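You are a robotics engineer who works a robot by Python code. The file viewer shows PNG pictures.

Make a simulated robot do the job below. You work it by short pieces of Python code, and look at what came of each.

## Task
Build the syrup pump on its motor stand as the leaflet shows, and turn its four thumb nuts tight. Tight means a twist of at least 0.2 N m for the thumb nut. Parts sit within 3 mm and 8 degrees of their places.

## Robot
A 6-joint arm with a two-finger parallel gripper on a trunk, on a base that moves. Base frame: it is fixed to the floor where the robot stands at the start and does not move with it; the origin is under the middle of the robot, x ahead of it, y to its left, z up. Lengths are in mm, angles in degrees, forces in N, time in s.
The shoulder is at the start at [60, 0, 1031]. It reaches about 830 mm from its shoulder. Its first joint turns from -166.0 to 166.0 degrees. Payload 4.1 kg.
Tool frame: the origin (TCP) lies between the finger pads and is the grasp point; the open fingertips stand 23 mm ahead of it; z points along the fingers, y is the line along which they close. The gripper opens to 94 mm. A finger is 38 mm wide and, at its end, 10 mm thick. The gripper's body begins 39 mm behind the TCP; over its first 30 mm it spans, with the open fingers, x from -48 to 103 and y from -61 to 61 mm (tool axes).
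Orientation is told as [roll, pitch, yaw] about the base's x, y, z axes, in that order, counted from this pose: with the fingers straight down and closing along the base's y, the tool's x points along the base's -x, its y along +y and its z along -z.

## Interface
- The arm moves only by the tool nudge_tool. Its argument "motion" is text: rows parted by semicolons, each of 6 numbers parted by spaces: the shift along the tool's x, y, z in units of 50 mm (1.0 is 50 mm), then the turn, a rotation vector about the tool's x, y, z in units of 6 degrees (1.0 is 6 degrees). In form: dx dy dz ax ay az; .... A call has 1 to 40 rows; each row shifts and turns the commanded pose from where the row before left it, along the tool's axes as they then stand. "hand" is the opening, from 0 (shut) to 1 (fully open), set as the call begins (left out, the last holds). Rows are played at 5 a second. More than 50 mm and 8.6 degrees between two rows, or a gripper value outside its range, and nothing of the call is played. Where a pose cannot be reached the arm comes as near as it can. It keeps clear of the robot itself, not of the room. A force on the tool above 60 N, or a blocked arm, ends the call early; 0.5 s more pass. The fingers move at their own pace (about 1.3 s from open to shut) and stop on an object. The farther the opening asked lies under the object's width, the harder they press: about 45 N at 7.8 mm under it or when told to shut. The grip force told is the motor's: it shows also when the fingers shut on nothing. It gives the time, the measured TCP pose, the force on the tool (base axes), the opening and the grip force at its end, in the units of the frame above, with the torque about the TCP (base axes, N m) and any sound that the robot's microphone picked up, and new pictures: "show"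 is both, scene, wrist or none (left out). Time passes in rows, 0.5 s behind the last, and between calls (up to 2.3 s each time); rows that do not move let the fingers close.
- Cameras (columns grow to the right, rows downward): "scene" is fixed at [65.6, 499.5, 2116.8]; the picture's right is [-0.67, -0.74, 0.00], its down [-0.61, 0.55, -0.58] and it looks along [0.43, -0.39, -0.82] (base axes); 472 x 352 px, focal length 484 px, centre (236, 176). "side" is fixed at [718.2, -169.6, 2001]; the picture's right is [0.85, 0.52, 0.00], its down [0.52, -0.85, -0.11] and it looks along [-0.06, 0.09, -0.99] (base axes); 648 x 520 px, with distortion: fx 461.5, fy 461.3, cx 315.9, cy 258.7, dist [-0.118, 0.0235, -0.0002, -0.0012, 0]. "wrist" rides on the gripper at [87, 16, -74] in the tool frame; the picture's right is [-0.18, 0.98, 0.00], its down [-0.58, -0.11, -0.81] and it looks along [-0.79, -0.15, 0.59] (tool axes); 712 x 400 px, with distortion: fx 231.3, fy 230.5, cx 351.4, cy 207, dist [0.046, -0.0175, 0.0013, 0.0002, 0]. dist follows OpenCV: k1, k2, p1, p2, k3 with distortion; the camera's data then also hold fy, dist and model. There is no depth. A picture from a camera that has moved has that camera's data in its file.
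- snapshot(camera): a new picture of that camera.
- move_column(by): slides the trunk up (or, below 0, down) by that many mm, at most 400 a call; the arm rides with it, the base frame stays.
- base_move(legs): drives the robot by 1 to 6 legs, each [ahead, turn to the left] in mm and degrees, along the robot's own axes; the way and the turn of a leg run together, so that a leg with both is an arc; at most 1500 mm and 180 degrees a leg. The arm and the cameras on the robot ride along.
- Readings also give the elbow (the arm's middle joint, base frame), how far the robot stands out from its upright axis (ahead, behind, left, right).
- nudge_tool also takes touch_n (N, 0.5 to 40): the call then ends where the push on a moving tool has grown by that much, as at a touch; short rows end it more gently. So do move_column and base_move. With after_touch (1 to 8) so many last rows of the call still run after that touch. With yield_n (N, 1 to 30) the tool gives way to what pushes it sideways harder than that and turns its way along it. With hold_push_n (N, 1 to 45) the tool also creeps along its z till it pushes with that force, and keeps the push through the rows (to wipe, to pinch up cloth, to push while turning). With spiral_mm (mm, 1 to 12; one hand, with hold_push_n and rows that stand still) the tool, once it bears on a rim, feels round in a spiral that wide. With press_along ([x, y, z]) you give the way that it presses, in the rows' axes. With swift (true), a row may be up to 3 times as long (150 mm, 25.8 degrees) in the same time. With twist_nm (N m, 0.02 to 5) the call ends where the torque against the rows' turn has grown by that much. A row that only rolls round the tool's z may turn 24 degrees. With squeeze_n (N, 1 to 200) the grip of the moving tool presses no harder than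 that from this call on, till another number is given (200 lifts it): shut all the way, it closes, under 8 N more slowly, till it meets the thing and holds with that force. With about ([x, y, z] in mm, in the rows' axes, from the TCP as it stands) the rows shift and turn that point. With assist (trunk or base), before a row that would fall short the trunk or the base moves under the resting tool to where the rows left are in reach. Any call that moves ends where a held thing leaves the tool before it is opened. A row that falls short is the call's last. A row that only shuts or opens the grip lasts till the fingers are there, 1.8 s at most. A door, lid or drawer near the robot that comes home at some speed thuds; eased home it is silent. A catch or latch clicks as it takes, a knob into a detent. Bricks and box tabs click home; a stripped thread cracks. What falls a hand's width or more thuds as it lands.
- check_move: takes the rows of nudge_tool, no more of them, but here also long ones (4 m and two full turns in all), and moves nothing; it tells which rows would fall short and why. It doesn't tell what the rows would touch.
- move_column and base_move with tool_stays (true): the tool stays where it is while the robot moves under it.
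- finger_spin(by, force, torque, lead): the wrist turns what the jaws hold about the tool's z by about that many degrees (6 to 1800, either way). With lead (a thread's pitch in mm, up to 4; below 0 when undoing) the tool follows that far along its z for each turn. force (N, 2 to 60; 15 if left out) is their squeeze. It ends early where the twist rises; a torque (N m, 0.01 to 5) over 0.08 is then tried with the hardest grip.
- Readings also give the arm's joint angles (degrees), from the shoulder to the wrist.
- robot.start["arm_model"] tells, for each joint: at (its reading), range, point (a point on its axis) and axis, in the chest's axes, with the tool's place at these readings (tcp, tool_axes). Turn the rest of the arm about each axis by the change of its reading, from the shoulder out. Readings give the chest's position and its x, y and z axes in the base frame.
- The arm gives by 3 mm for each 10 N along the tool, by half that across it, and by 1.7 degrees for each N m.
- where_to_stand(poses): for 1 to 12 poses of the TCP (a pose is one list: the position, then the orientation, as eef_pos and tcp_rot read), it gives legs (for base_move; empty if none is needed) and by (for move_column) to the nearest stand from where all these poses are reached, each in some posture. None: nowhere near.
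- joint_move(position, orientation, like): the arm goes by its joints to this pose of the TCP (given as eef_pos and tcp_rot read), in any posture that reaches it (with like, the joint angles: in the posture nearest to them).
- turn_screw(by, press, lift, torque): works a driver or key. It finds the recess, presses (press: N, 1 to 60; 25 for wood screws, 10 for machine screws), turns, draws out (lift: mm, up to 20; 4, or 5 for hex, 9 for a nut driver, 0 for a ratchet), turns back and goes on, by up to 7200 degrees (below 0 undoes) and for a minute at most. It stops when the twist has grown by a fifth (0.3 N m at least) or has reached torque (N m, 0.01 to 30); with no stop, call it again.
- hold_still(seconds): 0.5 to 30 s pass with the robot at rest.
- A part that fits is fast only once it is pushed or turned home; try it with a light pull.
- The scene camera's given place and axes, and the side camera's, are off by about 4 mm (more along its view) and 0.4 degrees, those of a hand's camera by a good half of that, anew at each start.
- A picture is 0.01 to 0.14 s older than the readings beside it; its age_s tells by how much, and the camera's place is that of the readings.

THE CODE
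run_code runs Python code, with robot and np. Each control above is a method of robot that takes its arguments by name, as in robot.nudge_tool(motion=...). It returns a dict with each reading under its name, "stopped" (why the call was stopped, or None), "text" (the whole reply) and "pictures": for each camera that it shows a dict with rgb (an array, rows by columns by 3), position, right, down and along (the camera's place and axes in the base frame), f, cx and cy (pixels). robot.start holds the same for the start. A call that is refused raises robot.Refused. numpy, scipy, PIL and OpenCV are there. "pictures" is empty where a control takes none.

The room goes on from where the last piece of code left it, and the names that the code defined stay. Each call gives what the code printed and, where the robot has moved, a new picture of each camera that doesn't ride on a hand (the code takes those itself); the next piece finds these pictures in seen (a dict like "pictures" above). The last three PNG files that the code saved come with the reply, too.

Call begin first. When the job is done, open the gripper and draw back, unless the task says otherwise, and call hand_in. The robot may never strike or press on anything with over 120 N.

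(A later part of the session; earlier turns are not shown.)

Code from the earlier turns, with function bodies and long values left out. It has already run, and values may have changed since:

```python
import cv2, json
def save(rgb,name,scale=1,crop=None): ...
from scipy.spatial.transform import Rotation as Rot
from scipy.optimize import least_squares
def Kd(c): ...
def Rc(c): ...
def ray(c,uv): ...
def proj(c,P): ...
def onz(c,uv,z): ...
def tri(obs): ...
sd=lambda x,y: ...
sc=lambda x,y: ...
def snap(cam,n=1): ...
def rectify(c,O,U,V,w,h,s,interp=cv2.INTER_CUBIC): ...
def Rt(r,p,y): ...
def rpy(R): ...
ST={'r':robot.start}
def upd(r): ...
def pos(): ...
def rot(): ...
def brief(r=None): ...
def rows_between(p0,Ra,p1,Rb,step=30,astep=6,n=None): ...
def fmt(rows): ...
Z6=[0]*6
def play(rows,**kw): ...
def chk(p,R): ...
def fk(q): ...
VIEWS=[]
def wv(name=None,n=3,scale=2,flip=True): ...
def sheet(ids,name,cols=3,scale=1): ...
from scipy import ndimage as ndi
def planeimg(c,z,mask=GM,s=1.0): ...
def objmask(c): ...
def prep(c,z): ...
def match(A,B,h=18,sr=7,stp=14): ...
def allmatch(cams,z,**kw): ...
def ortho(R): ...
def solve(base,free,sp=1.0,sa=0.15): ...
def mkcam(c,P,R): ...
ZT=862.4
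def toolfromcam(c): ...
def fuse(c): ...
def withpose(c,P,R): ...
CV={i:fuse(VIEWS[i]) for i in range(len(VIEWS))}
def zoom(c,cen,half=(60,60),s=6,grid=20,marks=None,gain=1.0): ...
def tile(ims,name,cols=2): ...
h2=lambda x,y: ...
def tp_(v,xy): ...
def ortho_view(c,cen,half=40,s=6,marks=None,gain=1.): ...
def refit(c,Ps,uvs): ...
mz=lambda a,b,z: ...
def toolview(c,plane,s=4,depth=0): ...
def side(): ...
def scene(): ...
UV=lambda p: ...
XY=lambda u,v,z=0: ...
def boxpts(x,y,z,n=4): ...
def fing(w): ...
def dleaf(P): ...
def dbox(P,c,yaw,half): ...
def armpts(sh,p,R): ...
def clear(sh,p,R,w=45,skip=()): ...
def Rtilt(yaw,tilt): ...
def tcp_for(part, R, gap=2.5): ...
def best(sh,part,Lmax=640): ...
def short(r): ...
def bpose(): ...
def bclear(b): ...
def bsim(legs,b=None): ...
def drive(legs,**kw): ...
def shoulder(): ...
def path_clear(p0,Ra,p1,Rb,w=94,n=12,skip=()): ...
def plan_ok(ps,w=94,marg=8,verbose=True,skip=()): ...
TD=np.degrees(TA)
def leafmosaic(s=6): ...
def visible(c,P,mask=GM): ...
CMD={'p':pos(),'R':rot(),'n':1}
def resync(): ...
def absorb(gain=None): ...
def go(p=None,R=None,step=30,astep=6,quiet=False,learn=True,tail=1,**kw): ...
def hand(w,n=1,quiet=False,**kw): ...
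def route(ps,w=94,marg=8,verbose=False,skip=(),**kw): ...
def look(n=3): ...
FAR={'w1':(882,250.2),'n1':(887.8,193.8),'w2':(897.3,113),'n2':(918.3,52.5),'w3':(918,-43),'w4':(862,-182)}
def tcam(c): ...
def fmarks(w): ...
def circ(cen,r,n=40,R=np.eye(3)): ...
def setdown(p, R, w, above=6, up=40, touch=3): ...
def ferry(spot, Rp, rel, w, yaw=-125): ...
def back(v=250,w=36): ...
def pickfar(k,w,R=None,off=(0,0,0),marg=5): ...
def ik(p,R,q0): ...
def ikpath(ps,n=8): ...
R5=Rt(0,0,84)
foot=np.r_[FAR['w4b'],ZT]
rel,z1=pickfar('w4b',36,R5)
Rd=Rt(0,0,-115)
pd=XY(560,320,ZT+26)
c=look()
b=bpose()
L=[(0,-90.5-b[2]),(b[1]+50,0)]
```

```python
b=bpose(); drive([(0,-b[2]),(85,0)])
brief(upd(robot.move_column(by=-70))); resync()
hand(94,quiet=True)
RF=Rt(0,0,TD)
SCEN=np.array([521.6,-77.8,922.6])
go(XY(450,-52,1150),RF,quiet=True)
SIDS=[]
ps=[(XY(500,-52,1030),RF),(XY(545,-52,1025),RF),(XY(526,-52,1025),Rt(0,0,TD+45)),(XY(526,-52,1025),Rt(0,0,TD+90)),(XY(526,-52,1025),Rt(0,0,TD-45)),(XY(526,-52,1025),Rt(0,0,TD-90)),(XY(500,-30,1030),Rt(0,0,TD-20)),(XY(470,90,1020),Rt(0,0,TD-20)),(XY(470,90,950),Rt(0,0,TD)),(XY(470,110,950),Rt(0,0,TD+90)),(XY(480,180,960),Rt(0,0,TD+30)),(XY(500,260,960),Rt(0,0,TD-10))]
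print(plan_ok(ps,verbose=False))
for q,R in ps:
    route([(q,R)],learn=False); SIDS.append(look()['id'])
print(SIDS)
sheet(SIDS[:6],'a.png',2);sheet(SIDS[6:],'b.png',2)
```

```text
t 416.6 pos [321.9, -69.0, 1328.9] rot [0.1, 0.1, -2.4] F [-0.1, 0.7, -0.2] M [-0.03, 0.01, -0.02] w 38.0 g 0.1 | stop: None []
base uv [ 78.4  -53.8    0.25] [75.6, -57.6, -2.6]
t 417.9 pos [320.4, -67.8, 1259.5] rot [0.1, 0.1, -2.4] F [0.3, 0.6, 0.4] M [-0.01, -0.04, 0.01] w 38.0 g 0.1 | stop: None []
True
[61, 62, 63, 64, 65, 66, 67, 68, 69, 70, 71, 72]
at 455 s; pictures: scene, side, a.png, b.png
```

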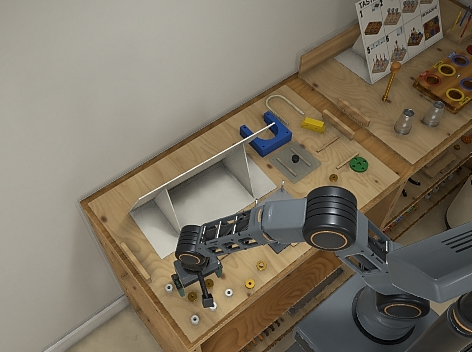

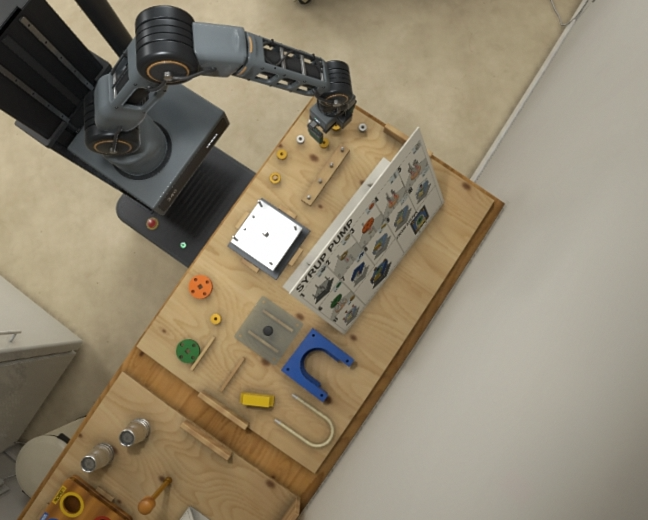

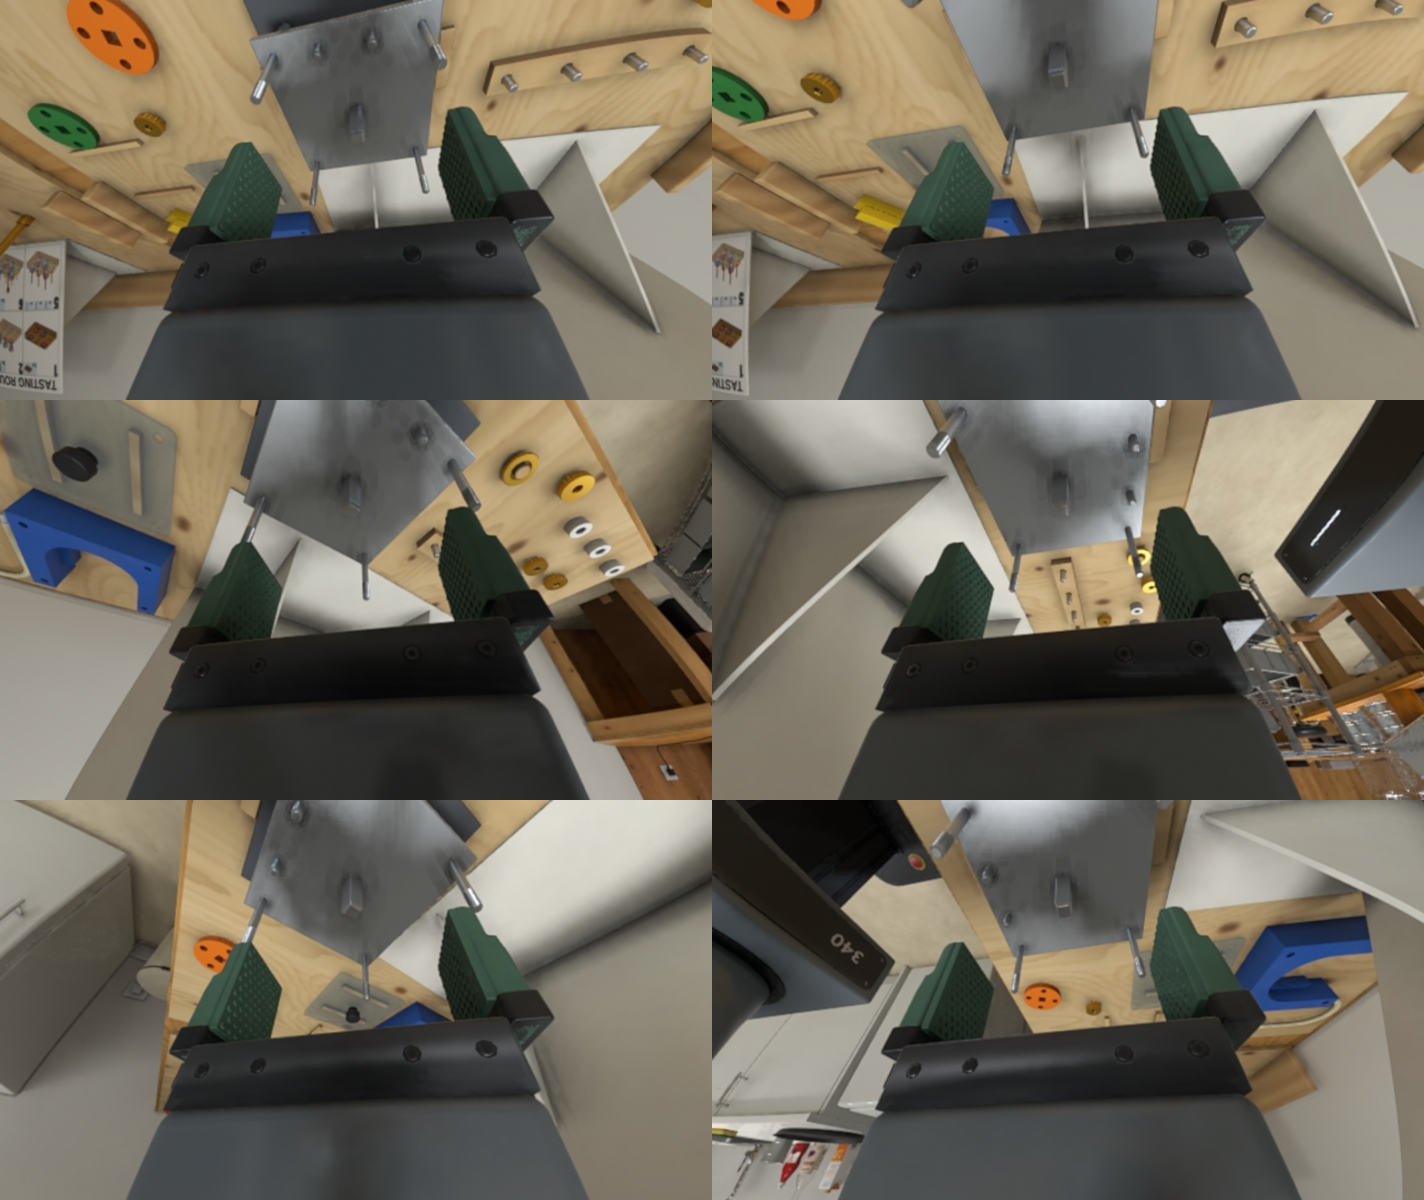

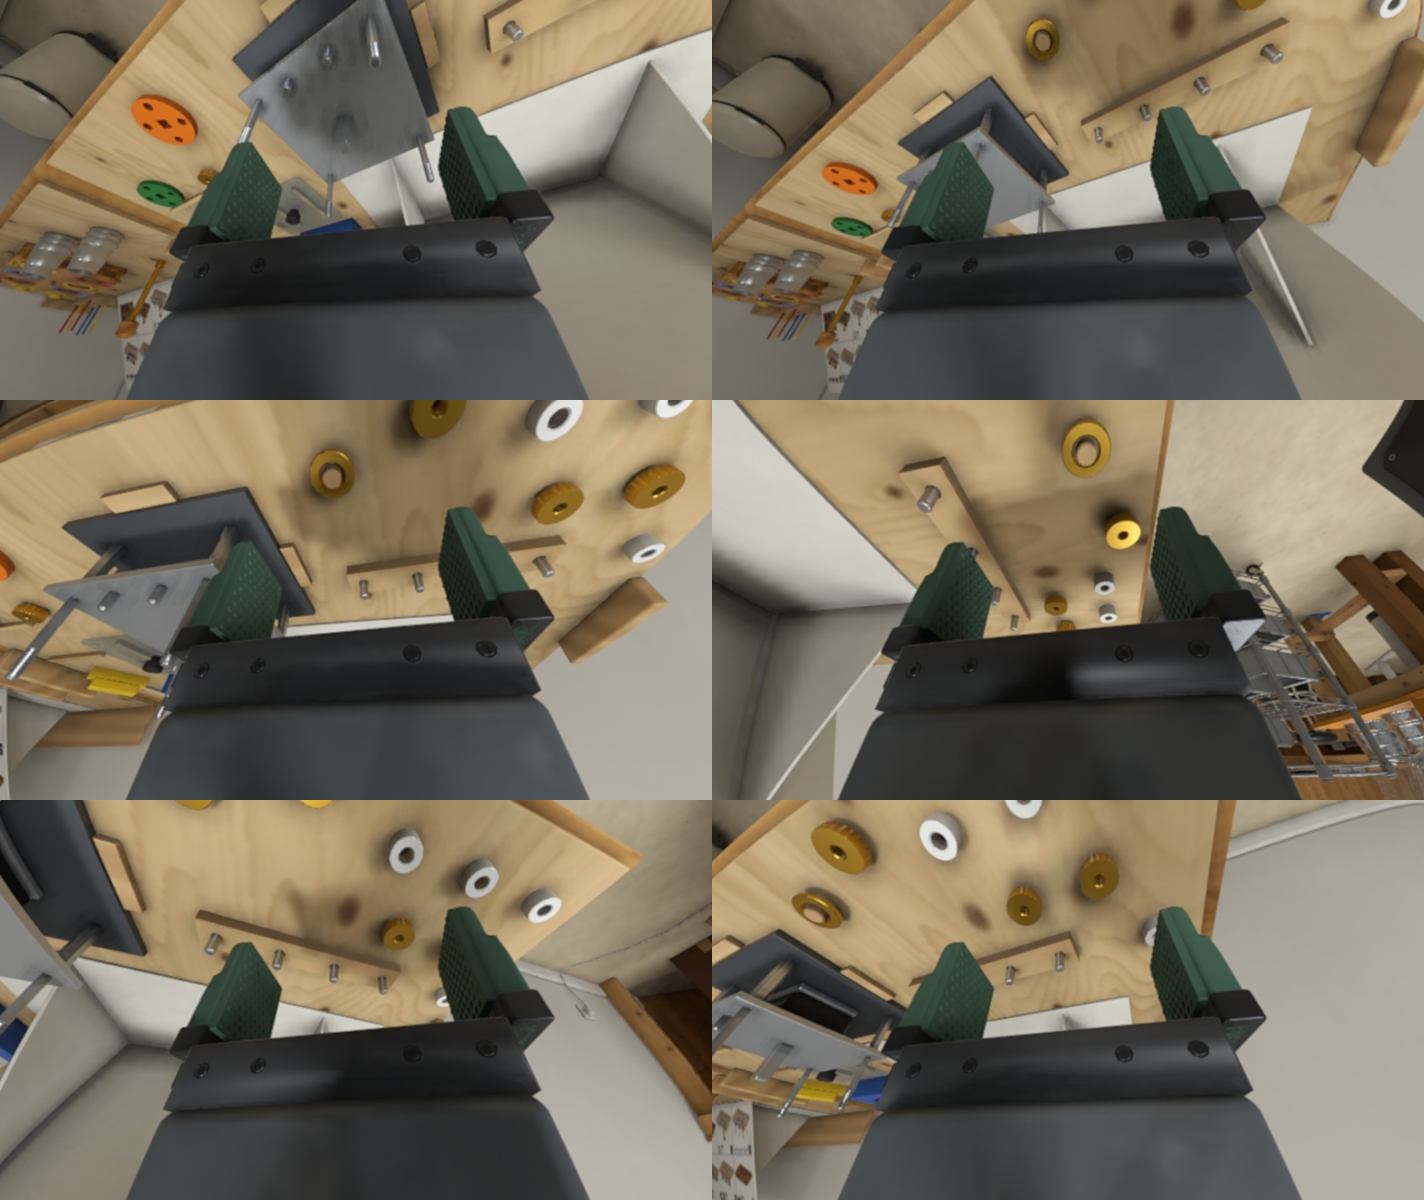

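```python
def gmask(w):
    m=np.ones((400,712),np.uint8);tc=tcam(VIEWS[0])
    cv2.fillPoly(m,[np.array([(120,400),(160,305),(186,241),(510,213),(545,290),(595,400)])],0)
    for s in(-1,1):
        for bx in (boxpts((-19.5,19.5),(s*(w/2-.3),s*(w/2+11)),(-39,23.3),2),boxpts((-19.5,19.5),(s*(w/2),s*(w/2+15)),(-39,4),2),boxpts((-20,21),(s*(w/2+3),s*(w/2+17)),(-42,-26),2)):
            cv2.fillConvexPoly(m,cv2.convexHull(proj(tc,bx).round().astype(np.int32)),0)
    return m
def edges(c,P,T,sr=4,mask=None,sig=0.8,minS=4,pol=None):
    img=c.get('_f')
    if img is None: img=c['_f']=c['rgb'].astype(np.float32)
    Q=(P-c['position'])@Rc(c).T;ok=Q[:,2]>0.42*np.linalg.norm(Q,axis=1)
    uv=np.atleast_2d(proj(c,P));t=np.atleast_2d(proj(c,P+0.1*T))-uv;t/=np.linalg.norm(t,axis=1)[:,None]+1e-12;n=np.c_[-t[:,1],t[:,0]]
    s=np.arange(-sr-2,sr+2.01,0.25)
    X=uv[:,None,None]+s[None,:,None,None]*n[:,None,None]+np.array([-1,0,1.])[None,None,:,None]*t[:,None,None]
    X=np.clip(np.nan_to_num(X),-5,800).astype(np.float32)
    pr=np.stack([ndi.map_coordinates(img[...,k],[X[...,1],X[...,0]],order=1,mode='nearest') for k in range(3)],-1).mean(2)
    d=ndi.gaussian_filter1d(pr,sig*4,axis=1,order=1)*4
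    g=np.linalg.norm(d,axis=2) if pol is None else np.maximum(d@np.array(pol,float),0)
    g=g[:,8:-8];ss=s[8:-8];i=(g*np.exp(-(ss/(1.6*sr))**2)).argmax(1);k=np.arange(len(P));i=np.clip(i,1,len(ss)-2)
    for _ in range(3): i=np.clip(i+(g[k,i+1]>g[k,i])*1-(g[k,i-1]>g[k,i])*1,1,len(ss)-2)
    a,b,cc=g[k,i-1],g[k,i],g[k,i+1];o=ss[i]+0.25*np.clip((a-cc)/(2*(a-2*b+cc)-1e-9),-1,1)
    e=uv+n*o[:,None];ok&=(b>minS)&(i>1)&(i<len(ss)-2)&(uv[:,0]>4)&(uv[:,0]<c['rgb'].shape[1]-4)&(uv[:,1]>4)&(uv[:,1]<c['rgb'].shape[0]-4)
    if mask is not None:
        mm=cv2.erode(mask,np.ones((5,5),np.uint8));ui=np.clip(np.nan_to_num(uv).round().astype(int),0,[711,399]);ok&=mm[ui[:,1],ui[:,0]]>0
    return e,n,ok,b
def fitmodel(model,x0,prior,srs=(5,3,2),verbose=True,**kw):
    # model(x)-> list of (cam,P,T,mask[,pol])
    x=np.array(x0,float);x0=x.copy();prior=np.array(prior,float)
    for sr in srs:
        E=[edges(m[0],m[1],m[2],sr,m[3],pol=m[4] if len(m)>4 else None,**kw) for m in model(x)]
        def f(x):
            r=np.concatenate([(((np.atleast_2d(proj(m[0],m[1]))-e)*n).sum(1)*np.minimum(b/12,1)**.5)[ok] for m,(e,n,ok,b) in zip(model(x),E)])/0.35
            return np.r_[np.sign(r)*np.sqrt(np.log1p(r*r)),(x-x0)/prior]
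        s=least_squares(f,x,x_scale=np.minimum(prior,1),diff_step=None);x=s.x
    sd_=np.sqrt(np.diag(np.linalg.inv(s.jac.T@s.jac)))
    if verbose: print('fit',x,'sd',sd_,'n',len(s.fun)-len(x),'rms %.2f'%np.sqrt(np.mean(s.fun[:-len(x)]**2)))
    return x
def seg(a,b,step=2.,trim=1.5):
    a,b=np.array(a,float),np.array(b,float);L=np.linalg.norm(b-a);t=(b-a)/L;s=np.arange(trim,L-trim+1e-6,step) if False else np.linspace(trim,L-trim,max(2,int(round(L/step/4))*4 if L>12 else 4));return a+s[:,None]*t,np.tile(t,(len(s),1))
def arc(cen,r,n=36,R=np.eye(3),a0=0,a1=360):
    a=np.radians(np.linspace(a0,a1,n,endpoint=(a1-a0)<360));return np.array(cen)+r*np.c_[np.cos(a),np.sin(a),0*a]@R.T,np.c_[-np.sin(a),np.cos(a),0*a]@R.T
def cat(L): return np.vstack([l[0] for l in L]),np.vstack([l[1] for l in L])
Rz=lambda a:Rot.from_euler('z',a,degrees=True).as_matrix()
def moved(c,dx):
    Rr=Rot.from_rotvec(np.radians(dx[3:6])).as_matrix() if len(dx)>3 else np.eye(3)
    d=withpose(c,c['position']+dx[:3],Rr@Rc(c).T); return d
def linseg(a,b,n,trim=2):
    a,b=np.array(a,float),np.array(b,float);L=np.linalg.norm(b-a);t=(b-a)/L;return a+np.linspace(trim,L-trim,n)[:,None]*t,np.tile(t,(n,1))
def plate_edges(c0,cen,yaw,h):
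    R=Rz(yaw);q=R.T@(c0['position']-SCEN);L=[]
    for k,(ax,s) in enumerate(((0,1),(0,-1),(1,1),(1,-1))):
        a=np.zeros(3);b=np.zeros(3);a[ax]=b[ax]=s*h;a[1-ax]=-h;b[1-ax]=h
        if q[ax]*s<55: L.append(linseg(cen+R@a,cen+R@b,50))
    return cat(L)
ids=SIDS[:7]+[8,10,11,12,13]
for i in ids: CV[i]['_f']=CV[i]['rgb'].astype(np.float32)
M94=gmask(94)
def model(x):
    return [(moved(CV[i],x[2+6*k:8+6*k]),*plate_edges(CV[i],SCEN,x[0],x[1]),M94) for k,i in enumerate(ids)]
x=fitmodel(model,np.r_[-2.8,61.5,np.zeros(6*len(ids))],np.r_[1,1,np.tile([.8,.8,.8,.1,.1,.1],len(ids))],verbose=False)
print(x[:2]);print(x[2:].reshape(-1,6))
for k,i in enumerate(ids[:7]):
    c=moved(CV[i],x[2+6*k:8+6*k]);print(i,'vis-cmd',c['fp']-CV[i]['cp'],np.degrees(Rot.from_matrix(c['fR']@CV[i]['cR'].T).as_rotvec()),'read-cmd',CV[i]['tp']-CV[i]['cp'],'cam-cmd',toolfromcam(VIEWS[i])[0]-CV[i]['cp'])
```

```text
[-2.99 61.78]
[[-1.09  0.84 -0.32  0.01  0.06 -0.04]
 [-1.57 -0.42  0.25 -0.01  0.13  0.21]
 [-1.92 -0.18  0.08  0.1   0.1   0.09]
 [-0.64  0.36  0.22 -0.    0.04 -0.13]
 [-1.3   0.33 -0.22 -0.01 -0.02 -0.12]
 [-1.81 -0.28  0.4   0.03  0.    0.01]
 [-0.13  0.05 -0.15  0.02 -0.02 -0.07]
 [ 0.29 -0.15 -0.59  0.02  0.07  0.04]
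 [-0.06  0.35 -0.82  0.03  0.06 -0.09]
 [-0.01 -0.14 -0.87  0.01 -0.01 -0.07]
 [-0.52  0.15 -0.3   0.07  0.04  0.08]
 [-0.19 -0.22  0.48  0.03  0.1   0.04]]
61 vis-cmd [-0.33 -0.44 -0.48] [ 0.13 -0.07 -0.13] read-cmd [ 1.3 -1.  -0.3] cam-cmd [ 0.33 -1.48  0.09]
62 vis-cmd [-1.45 -1.26  0.75] [ 0.15 -0.02  0.1 ] read-cmd [ 0.96 -0.87  0.4 ] cam-cmd [-0.57 -1.37  0.92]
63 vis-cmd [-1.28 -1.04  1.32] [ 0.32 -0.06  0.16] read-cmd [ 1.54 -1.71  1.5 ] cam-cmd [ 0.14 -0.37  1.18]
64 vis-cmd [-1.63  0.38  0.75] [ 0.23  0.21 -0.15] read-cmd [-1.16 -0.11  0.8 ] cam-cmd [-1.09  0.16  0.2 ]
65 vis-cmd [-2.23 -0.62  0.02] [0.33 0.02 0.05] read-cmd [ 0.34 -0.11  0.2 ] cam-cmd [-2.   -1.68  0.29]
66 vis-cmd [-2.38  0.16 -0.23] [ 0.21 -0.03  0.13] read-cmd [ 0.34  0.29 -0.3 ] cam-cmd [-1.53  0.52 -0.87]
67 vis-cmd [-1.16 -0.71 -0.93] [ 0.2  -0.15 -0.43] read-cmd [ 0.31 -1.28 -0.9 ] cam-cmd [-2.27 -0.17 -0.61]
at 455 s; pictures: none, as the robot has not moved
```

```python
SCEN=np.array([522.8,-77.9,922.6]);SY=-2.95;SH=61.8
def SP(a,b,z=0): return SCEN+Rz(SY)@np.array([a,b,z],float)
wi=[63,68,69,70,72]
tile([ortho_view(CV[i],(454.5,60.5,874),22,8) for i in wi],'a.png',5)
tile([zoom(CV[i],proj(CV[i],(454.5,60.5,872)),(35,35),6) for i in wi]+[zoom(CV[i],proj(CV[i],(556,60,880)),(25,25),8) for i in (61,62,69,70,71)],'b.png',5)
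```

```text
at 455 s; pictures: a.png
```

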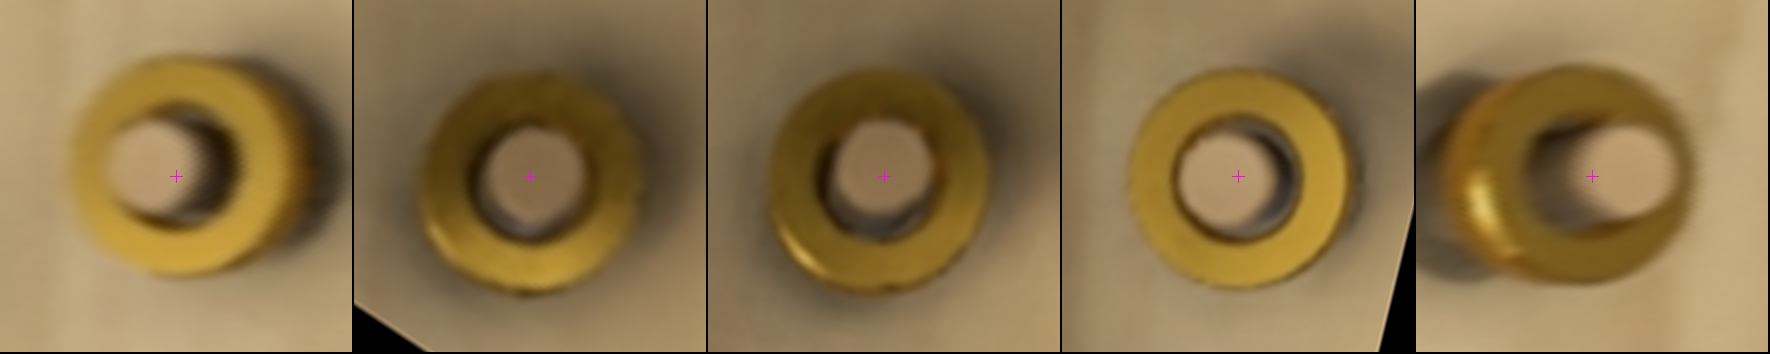

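View /workdir/runs/start0/b.png

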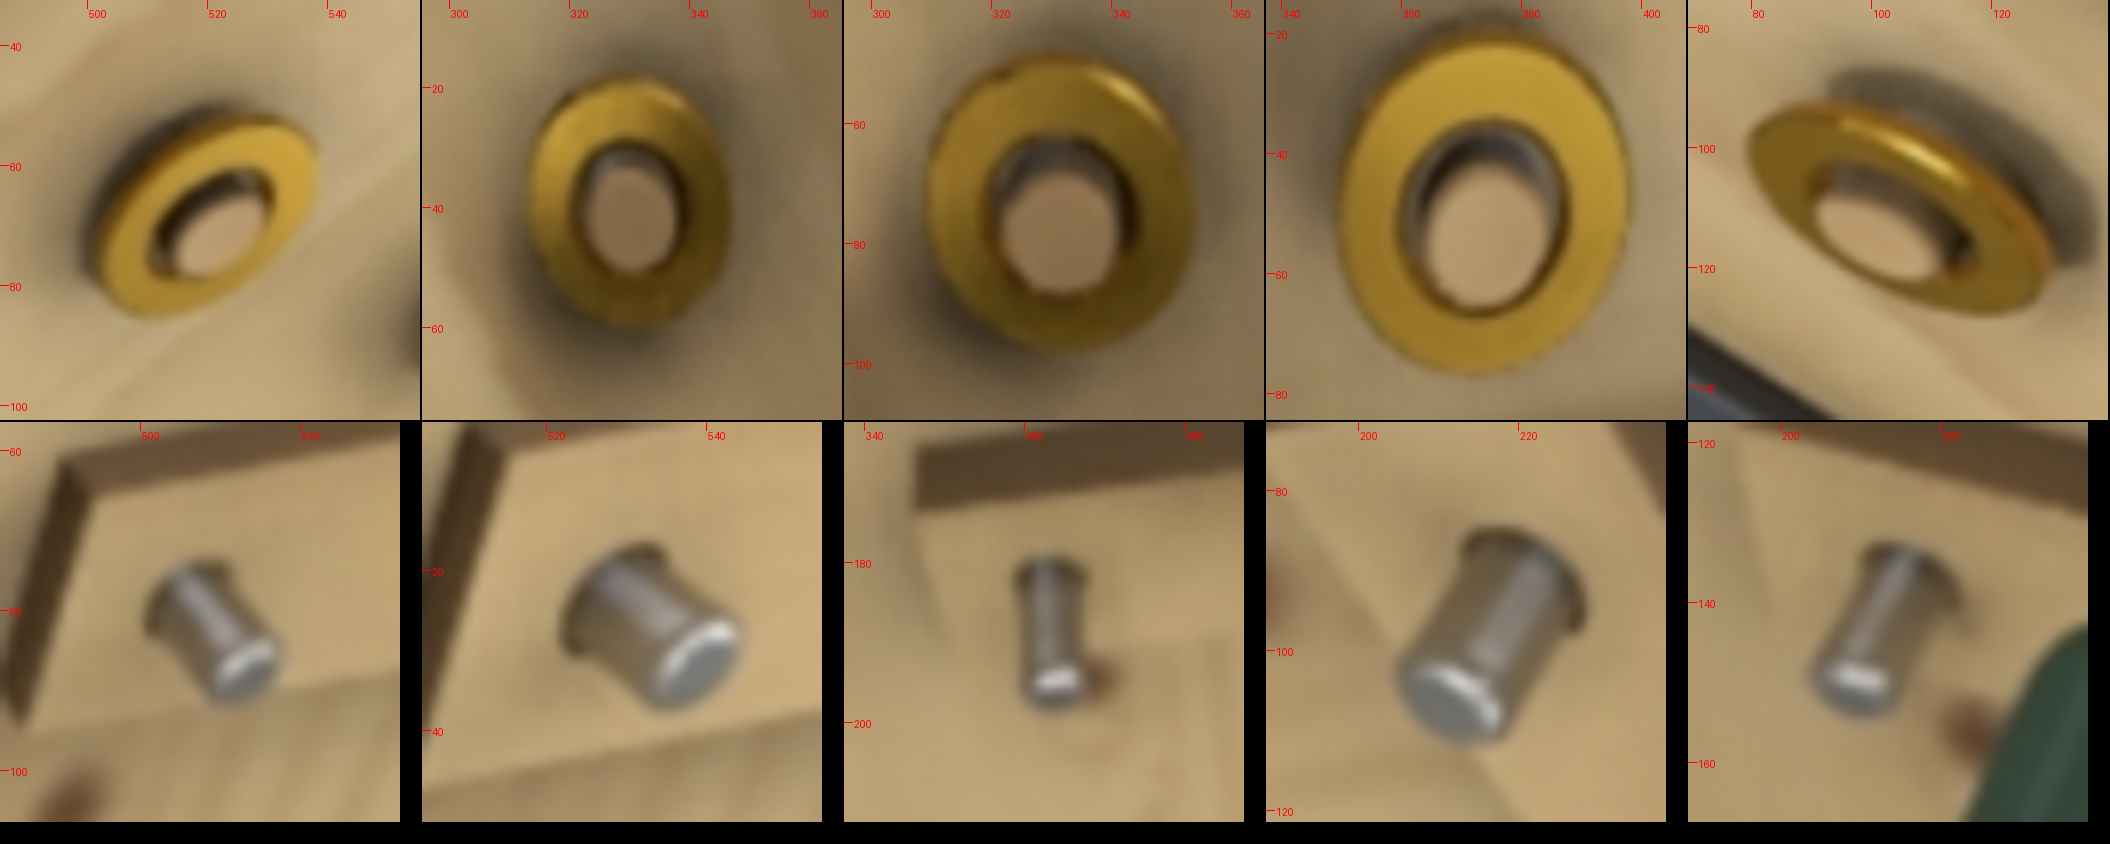

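```python
def fararc(c,cen,r,n=24,span=170,near=False):
    d=np.array(cen)-c['position'];a=np.degrees(np.arctan2(d[1],d[0]))+(180 if near else 0);return arc(cen,r,n,np.eye(3),a-span/2,a+span/2)
def model(x):
    L=[]
    for k,i in enumerate(wi):
        c=moved(CV[i],x[6+3*k:9+3*k]);L.append((c,*cat([fararc(CV[i],x[:3],x[3]),fararc(CV[i],x[:3],x[4],12,120,True),fararc(CV[i],x[:3]-[0,0,x[5]],x[3],12,120,True)]),M94))
    return L
x=fitmodel(model,np.r_[454.5,60.7,873.5,14,8,3.5,np.zeros(15)],np.r_[3,3,3,1,1,2,np.full(15,.7)],srs=(2,1.5,1.2))
WASH=x[:3]
hand(44,quiet=True)
route([(XY(480,150,990),RF),(np.r_[WASH[:2],930],RF)],w=44)
c=look(); 
x=fitmodel(lambda x:[(c,*cat([fararc(c,np.r_[x,WASH[2]],14),fararc(c,np.r_[x,WASH[2]],8,12,120,True)]),gmask(44))],WASH[:2],[2,2],srs=(3,2))
print(x,c['fp']-CMD['p'])
save(zoom(c,(356,130),(80,60),6,marks=[proj(c,circ(np.r_[x,WASH[2]],14)),proj(c,circ(np.r_[x,WASH[2]],8))]),'a.png')
```

```text
fit [454.61  60.56 874.02  13.74   8.19   3.53  -1.19  -0.1    0.36   0.61   0.17   0.33   0.35  -0.62   0.09   0.43   0.51  -1.34  -0.19   0.04   0.53] sd [0.33 0.35 0.57 0.07 0.06 0.21 0.33 0.57 0.57 0.34 0.38 0.59 0.36 0.36 0.47 0.33 0.42 0.47 0.32 0.62 0.5 ] n 206 rms 0.57
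fit [453.56  61.62] sd [0.08 0.08] n 36 rms 0.75
[453.56  61.62] [ 0.13  0.1  -0.89]
at 462 s; pictures: scene, side, a.png
```

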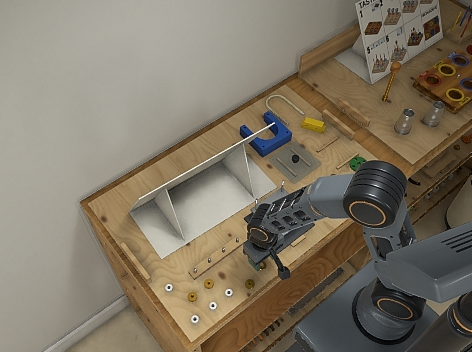

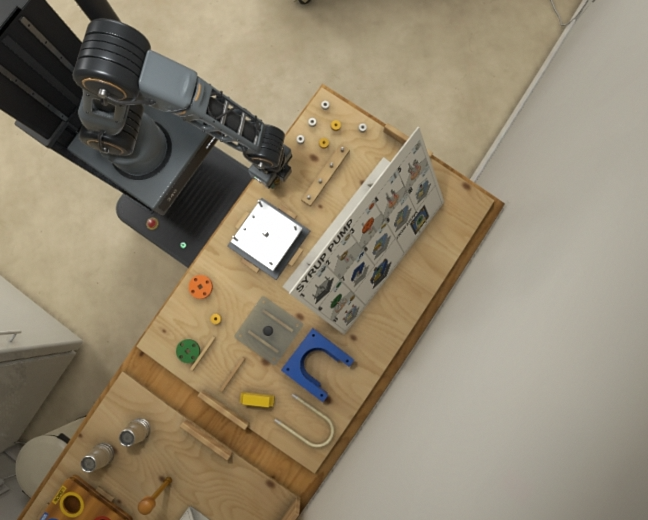

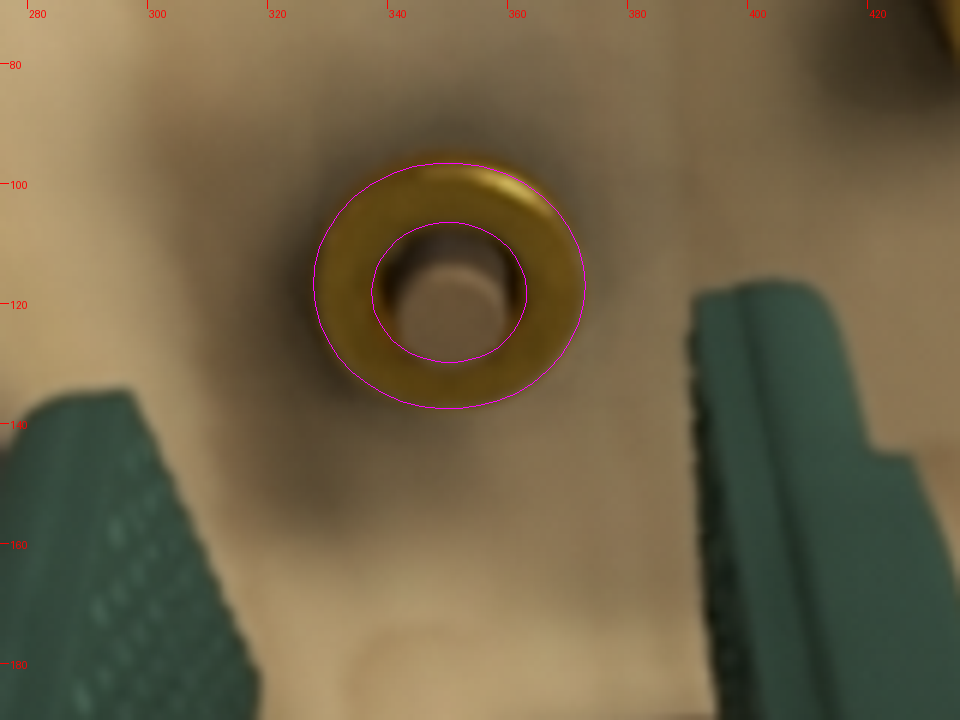

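```python
p=np.array([454.2,61.0,891.8])
hand(38,quiet=True)
go(p+[0,0,12],RF,quiet=True); r=go(p,RF,touch_n=4); assert not r['stopped']
hand(0,n=3,squeeze_n=15)
go(p+[0,0,20],RF,step=5); 
c=look(); tc=tcam(c); tc['_f']=c['rgb'].astype(np.float32)
print(c['w'])
save(zoom(c,(356,160),(70,55),7,marks=[proj(tc,circ((0,0,17.8),14)),proj(tc,circ((0,0,17.8),8))]+fmarks(27.5)),'a.png')
```

```text
t 465.3 pos [455.8, 59.5, 891.4] rot [0.0, 0.3, -2.8] F [-0.1, 1.3, -0.7] M [0.0, -0.03, 0.0] w 38.2 g 0.0 | stop: None ["joints allow a turn about the tool's z of: [150.0, -190.0]"]
t 467.1 pos [455.8, 59.8, 891.3] rot [0.0, 0.3, -2.8] F [0.0, -0.2, -0.2] M [0.01, 0.03, 0.01] w 26.9 g 12.7 | stop: None ['mean force: [-0.06, -0.21, 0.36]', "joints allow a turn about the tool's z of: [150.0, -190.0]"]
t 468.5 pos [454.4, 61.9, 911.4] rot [0.0, 0.3, -2.8] F [-0.1, 0.0, 0.0] M [0.02, -0.02, 0.0] w 26.9 g 13.3 | stop: None ["joints allow a turn about the tool's z of: [150.0, -190.0]"]
26.9
at 469 s; pictures: scene, side, a.png
```

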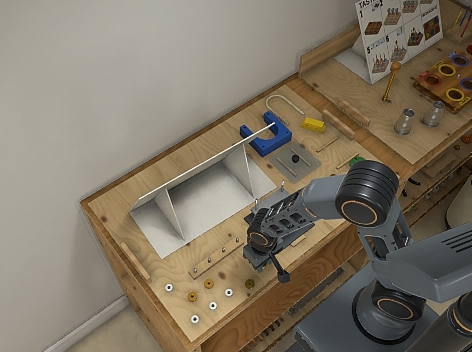

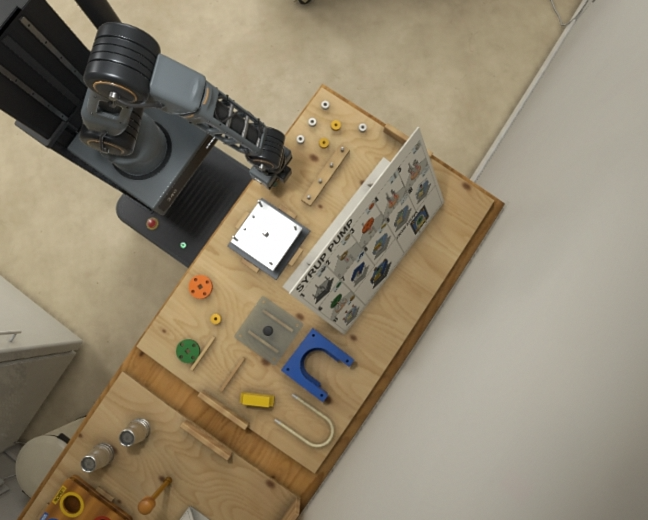

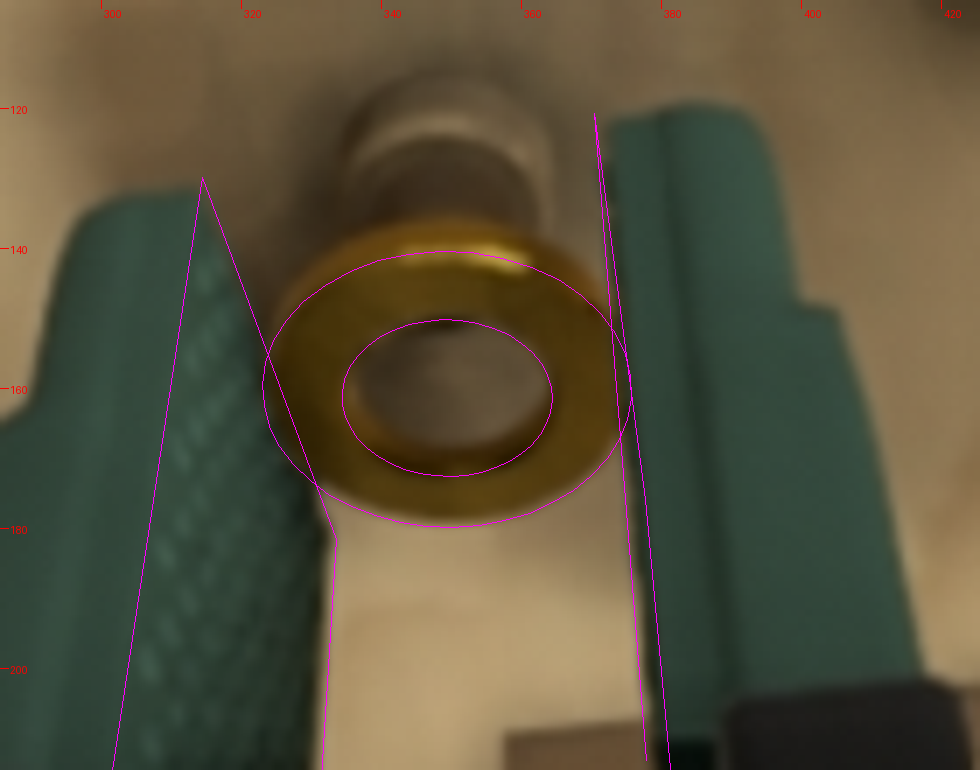

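```python
def plate2(c0):
    R=Rz(SY);q=R.T@(c0['position']-SCEN);L=[]
    for ax,s in ((0,1),(0,-1),(1,1),(1,-1)):
        a=np.zeros(3);b=np.zeros(3);a[ax]=b[ax]=s*SH;a[1-ax]=-SH;b[1-ax]=SH
        if q[ax]*s<55: L.append(linseg(SCEN+R@a,SCEN+R@b,70))
    return cat(L)
def locate(c,extra=None,feat=None,verbose=True):
    c['_f']=c['rgb'].astype(np.float32); m=gmask(c['w'])
    if extra is not None:
        for P in extra: cv2.fillConvexPoly(m,cv2.convexHull(proj(tcam(c),P).round().astype(np.int32)),0)
    F=(feat or plate2)(c)
    x=fitmodel(lambda x:[(moved(c,x),*F,m)],np.zeros(6),[.8,.8,.8,.1,.1,.1],verbose=verbose)
    d=moved(c,x); d['rel']=Rz(SY).T@(d['fp']-SCEN); d['tip']=Rz(SY).T@(d['fp']+23*d['fR'][:,2]-SCEN)
    print('tip in stand frame',d['tip'],'rpy',rpy(Rz(SY).T@d['fR']),'vis-cmd',d['fp']-c['cp']); return d
def sq(cen,h,R=np.eye(3)): return np.array(cen)+np.array([(h,h,0),(-h,h,0),(-h,-h,0),(h,-h,0),(h,h,0)])@R.T
def standmarks(c):
    return [proj(c,np.vstack([np.linspace(a,b,10) for a,b in zip(sq(SCEN,SH,Rz(SY))[:-1],sq(SCEN,SH,Rz(SY))[1:]) if min((Rc(c)@(a-c['position']))[2],(Rc(c)@(b-c['position']))[2])>10])),proj(c,sq(SP(0,0,37.7),4.3,Rz(SY))),proj(c,sq(SCEN,5,Rz(SY)))]+[proj(c,circ(SP(50,b,55.4),3)) for b in(-50,50)]
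RS=Rt(0,0,SY)
route([(np.r_[p[:2],1025],RF),(SP(0,0,102),RS)],w=28,marg=5)
go(SP(0,0,37.7+21.3+8),RS,step=10)
c=locate(look(),[circ((0,0,19),16)])
save(zoom(c,(356,125),(150,120),5,marks=standmarks(c)),'a.png')
```

```text
t 473.2 pos [523.3, -77.4, 990.0] rot [-0.2, -0.1, -2.8] F [0.2, -0.2, 0.1] M [-0.01, -0.01, -0.02] w 26.9 g 13.0 | stop: None ["joints allow a turn about the tool's z of: [170.0, -170.0]"]
fit [-0.18  0.11 -1.04  0.01 -0.11  0.02] sd [0.34 0.27 0.13 0.09 0.07 0.05] n 112 rms 0.40
tip in stand frame [ 0.41 -0.03 43.84] rpy [-0.13 -0.24  0.05] vis-cmd [ 0.21 -0.09 -0.24]
at 474 s; pictures: scene, side, a.png
```

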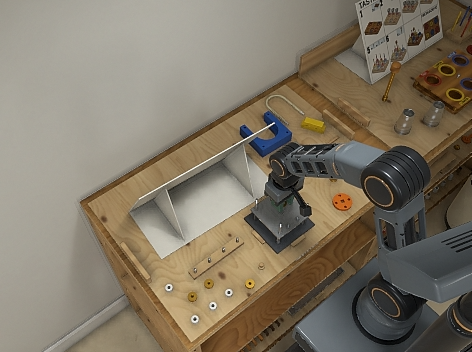

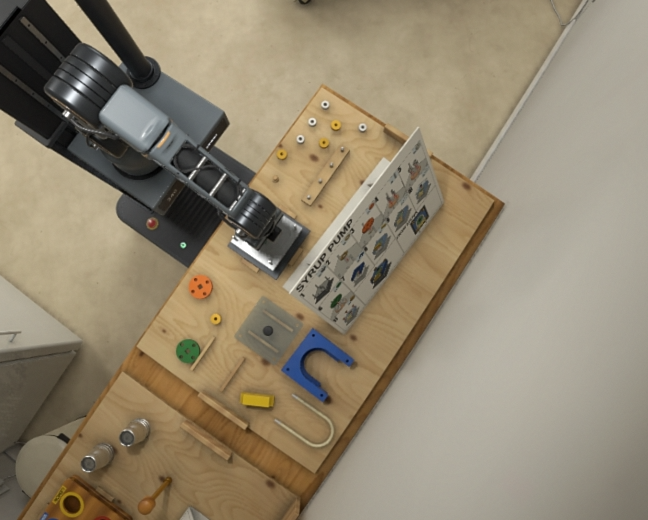

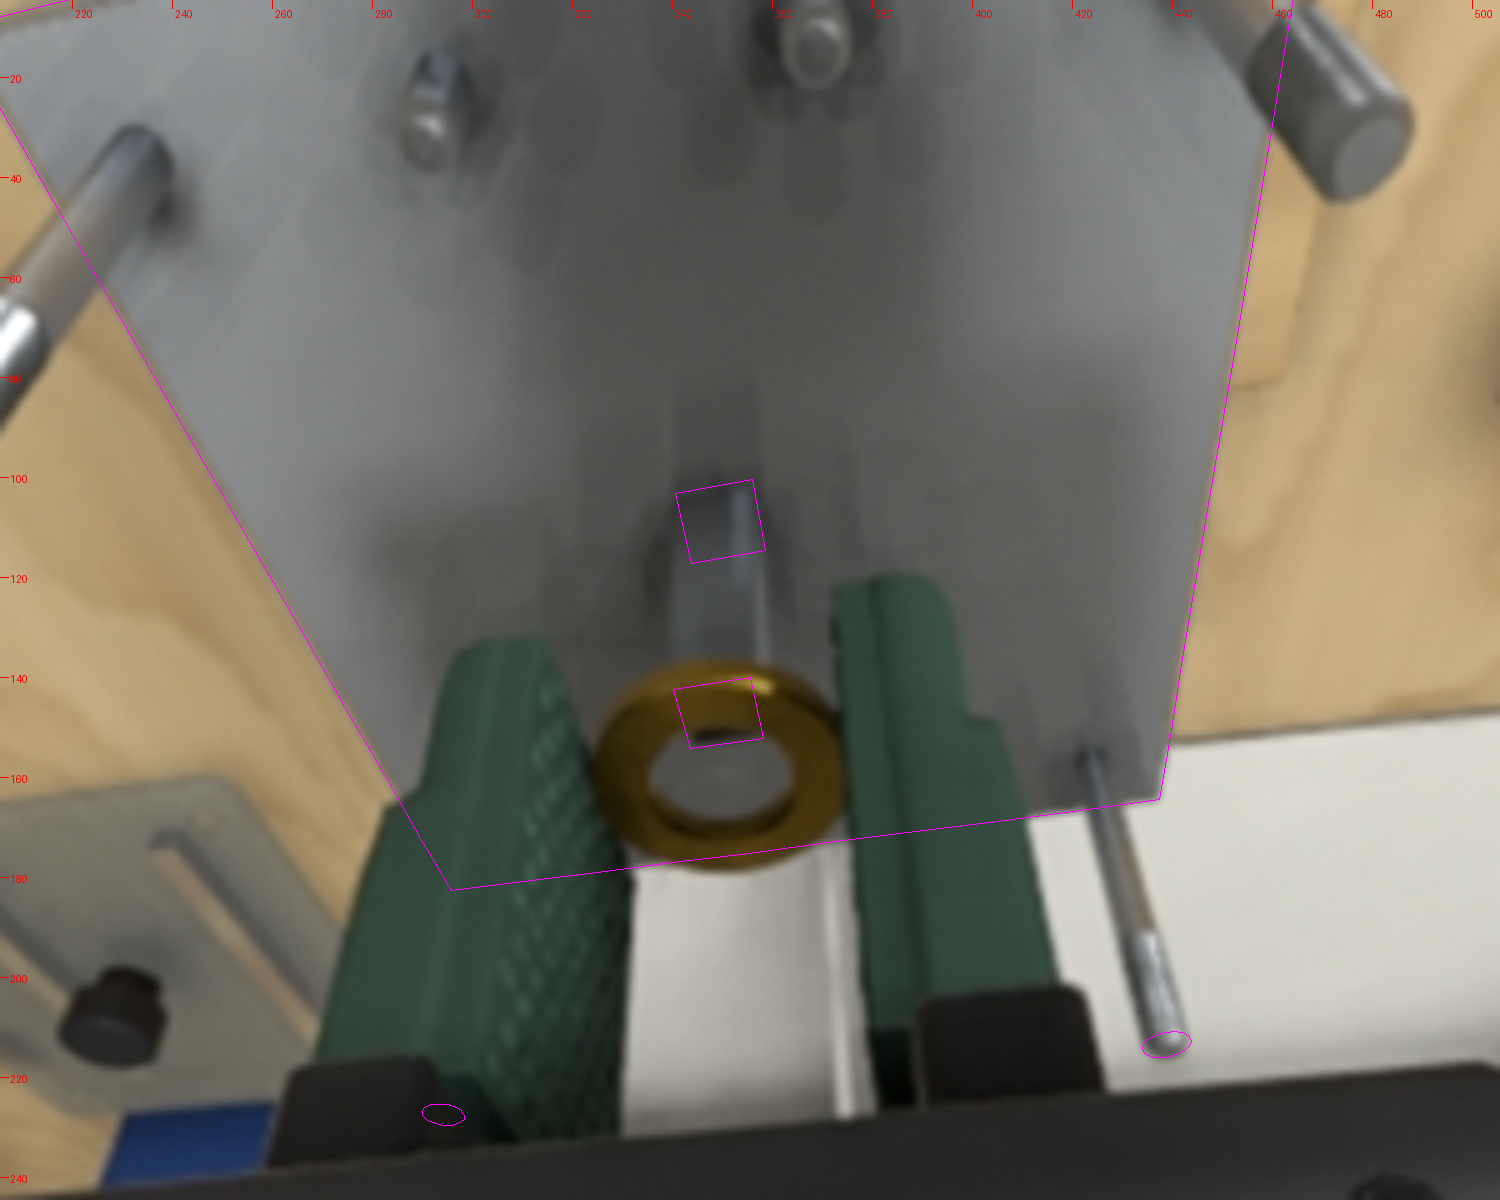

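```python
def down(dz,touch=2.5,step=1.5,quiet=False,**kw):
    p0=CMD['p'].copy();R=CMD['R'].copy();n=int(np.ceil(dz/step))
    r=play(rows_between(p0,R,p0-[0,0,dz],R,n=n)+[Z6],touch_n=touch,**kw)
    if r['stopped']:
        CMD['p']=np.r_[p0[:2],(pos()[2]+toolfromcam_now()[2])/2]
    else: CMD['p']=p0-[0,0,dz]
    if not quiet: print('down',('TOUCH ' if r['stopped'] else 'free '),'z',CMD['p'][2].round(1),'tip over plate',(CMD['p'][2]-23-SCEN[2]).round(1),'F',r['wrist_force'],'M',r['moment'],'w',r['gripper_width'],[l for l in r['text'].split('\n') if 'sound' in l or 'left' in l and 'trunk' not in l])
    return r
def toolfromcam_now(): return toolfromcam(robot.snapshot(camera='wrist')['pictures']['wrist'])[0]
r=down(16,2,1)
if not r['stopped']: r=down(34,2.5,1.5)
c=locate(look(),[circ((0,0,19),16)])
save(zoom(c,(356,135),(120,100),5,marks=standmarks(c)),'a.png')
```

```text
down free  z 973.7 tip over plate 28.1 F [1.0, 1.2, -1.5] M [0.03, -0.03, -0.04] w 26.9 []
down TOUCH  z 946.6 tip over plate 1.0 F [0.3, -0.1, 0.6] M [0.02, 0.03, 0.0] w 26.9 []
fit [ 0.06 -0.73 -0.78 -0.01 -0.05 -0.02] sd [0.24 0.2  0.09 0.08 0.06 0.04] n 126 rms 0.32
tip in stand frame [0.59 0.4  0.39] rpy [-0.16 -0.14  0.08] vis-cmd [ 0.46  0.34 -0.62]
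at 482 s; pictures: scene, side, a.png
```

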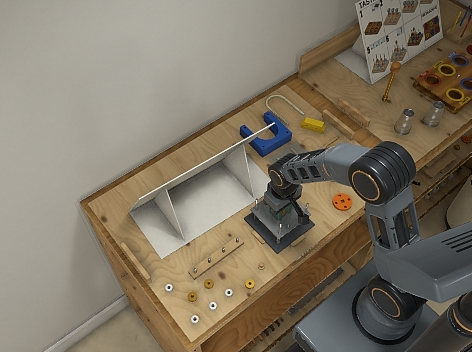

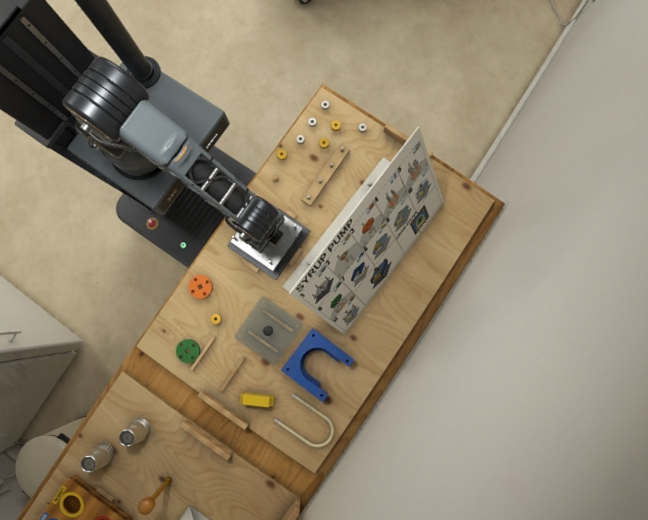

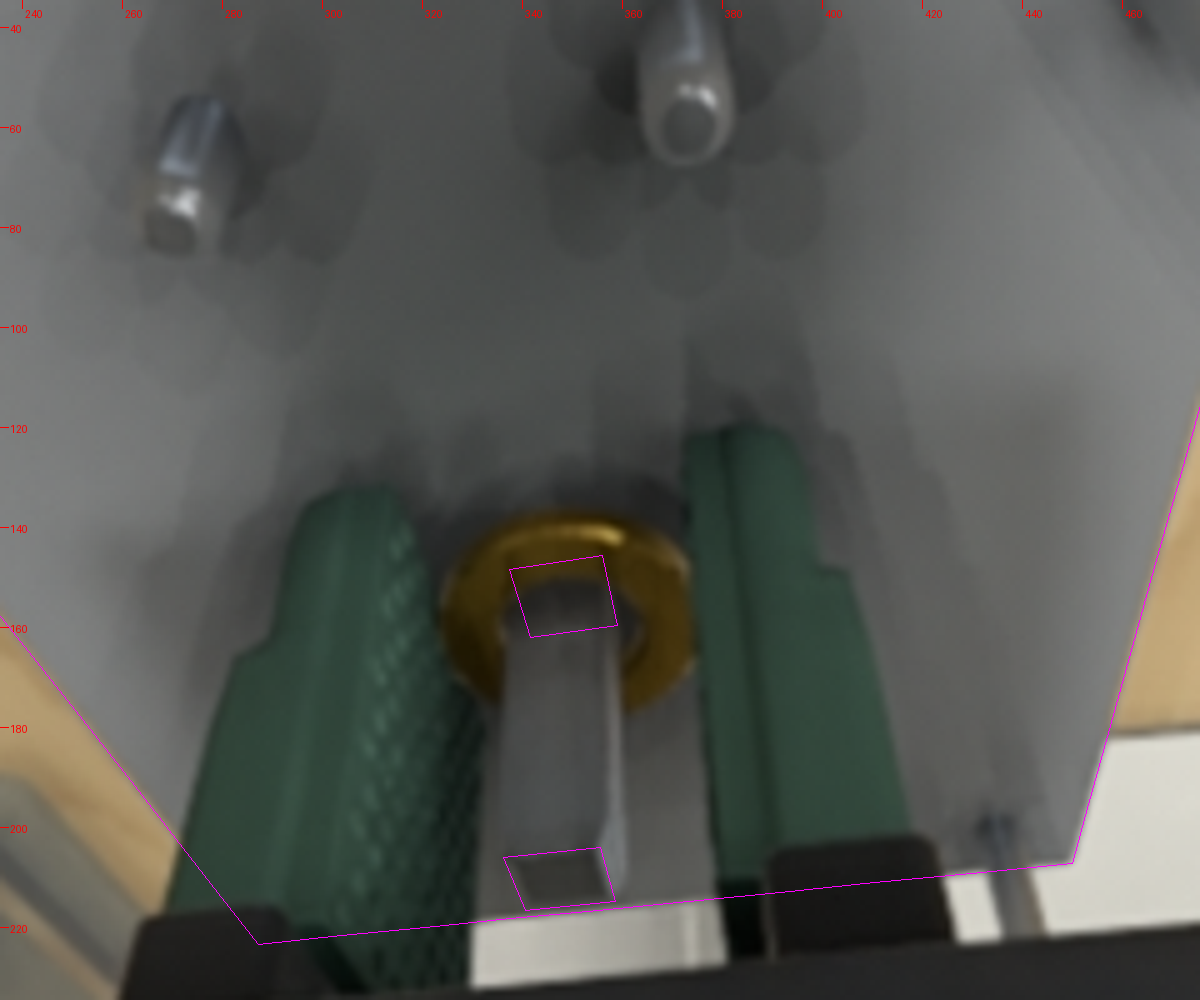

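```python
hand(38,n=2,quiet=True); go(CMD['p']+[0,0,55],step=10,quiet=True)
c=locate(look()); z1=zoom(c,(352,120),(50,50),8,gain=1.4,marks=[proj(c,circ(SP(0,0,3.7),14)),proj(c,sq(SP(0,0,37.7),4.3,Rz(SY)))]); z0=zoom(c,(352,120),(50,50),8,gain=1.6)
go(SP(0,0,102),quiet=True); hand(76,quiet=True)
OR=np.array([442.2,-269.5,871.]);RO=Rt(0,0,-25)
route([(np.r_[OR[:2],1025],RO),(np.r_[OR[:2],925],RO)],w=76)
def discmodel(c,cen,yaw,r,rh,rp,hs,th=None,R=np.eye(3),c0=None):
    # top face: far outline, near halves of the holes, square hole
    Rr=R@Rz(yaw);cp=(c0 or c)['position'];L=[]
    def ang(q): d=R.T@(q-cp);return np.degrees(np.arctan2(d[1],d[0]))
    a=ang(cen);L.append(arc(cen,r,40,R,a-80,a+80))
    for k in range(4):
        q=cen+Rr@Rz(90*k)@np.array([rp,0,0]);L.append(arc(q,rh,14,Rr))
        L.append(linseg(cen+Rr@Rz(90*k)@np.array([hs,-hs,0]),cen+Rr@Rz(90*k)@np.array([hs,hs,0]),6,1.5))
    if th: L.append(arc(cen+R@np.array([0,0,-th]),r,24,R,a+180-50,a+180+50))
    return cat(L)
c=look();c['_f']=c['rgb'].astype(np.float32)
x=fitmodel(lambda x:[(c,*discmodel(c,x[:3],*x[3:]),gmask(76))],np.r_[OR,-25,30,4.25,21,5.3,8.5],[2,2,.3,3,1,1,1,1,2],srs=(4,2,1.5))
def discmarks(c,cen,yaw,r,rh,rp,hs,th=None,R=np.eye(3)):
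    Rr=R@Rz(yaw);return [proj(c,circ(cen,r,60,R)),proj(c,sq(cen,hs,Rr))]+[proj(c,circ(cen+Rr@Rz(90*k)@np.array([rp,0,0]),rh,20,R)) for k in range(4)]+([proj(c,circ(cen+R@np.array([0,0,-th]),r,60,R))] if th else [])
xo=x.copy()
tile([z0,z1,zoom(c,(352,120),(66,60),6,marks=discmarks(c,x[:3],*x[3:]))],'a.png')
```

```text
fit [ 0.15 -0.02 -0.92  0.01 -0.11 -0.01] sd [0.31 0.28 0.13 0.08 0.08 0.05] n 129 rms 0.41
tip in stand frame [ 0.24 -0.7  55.44] rpy [-0.13 -0.21  0.1 ] vis-cmd [-0.01 -0.57 -0.65]
fit [ 442.86 -269.73  871.    -24.79   29.31    4.14   21.05    5.38    9.86] sd [0.17 0.12 0.3  0.13 0.09 0.03 0.07 0.05 0.23] n 144 rms 0.27
at 491 s; pictures: scene, side, a.png
```

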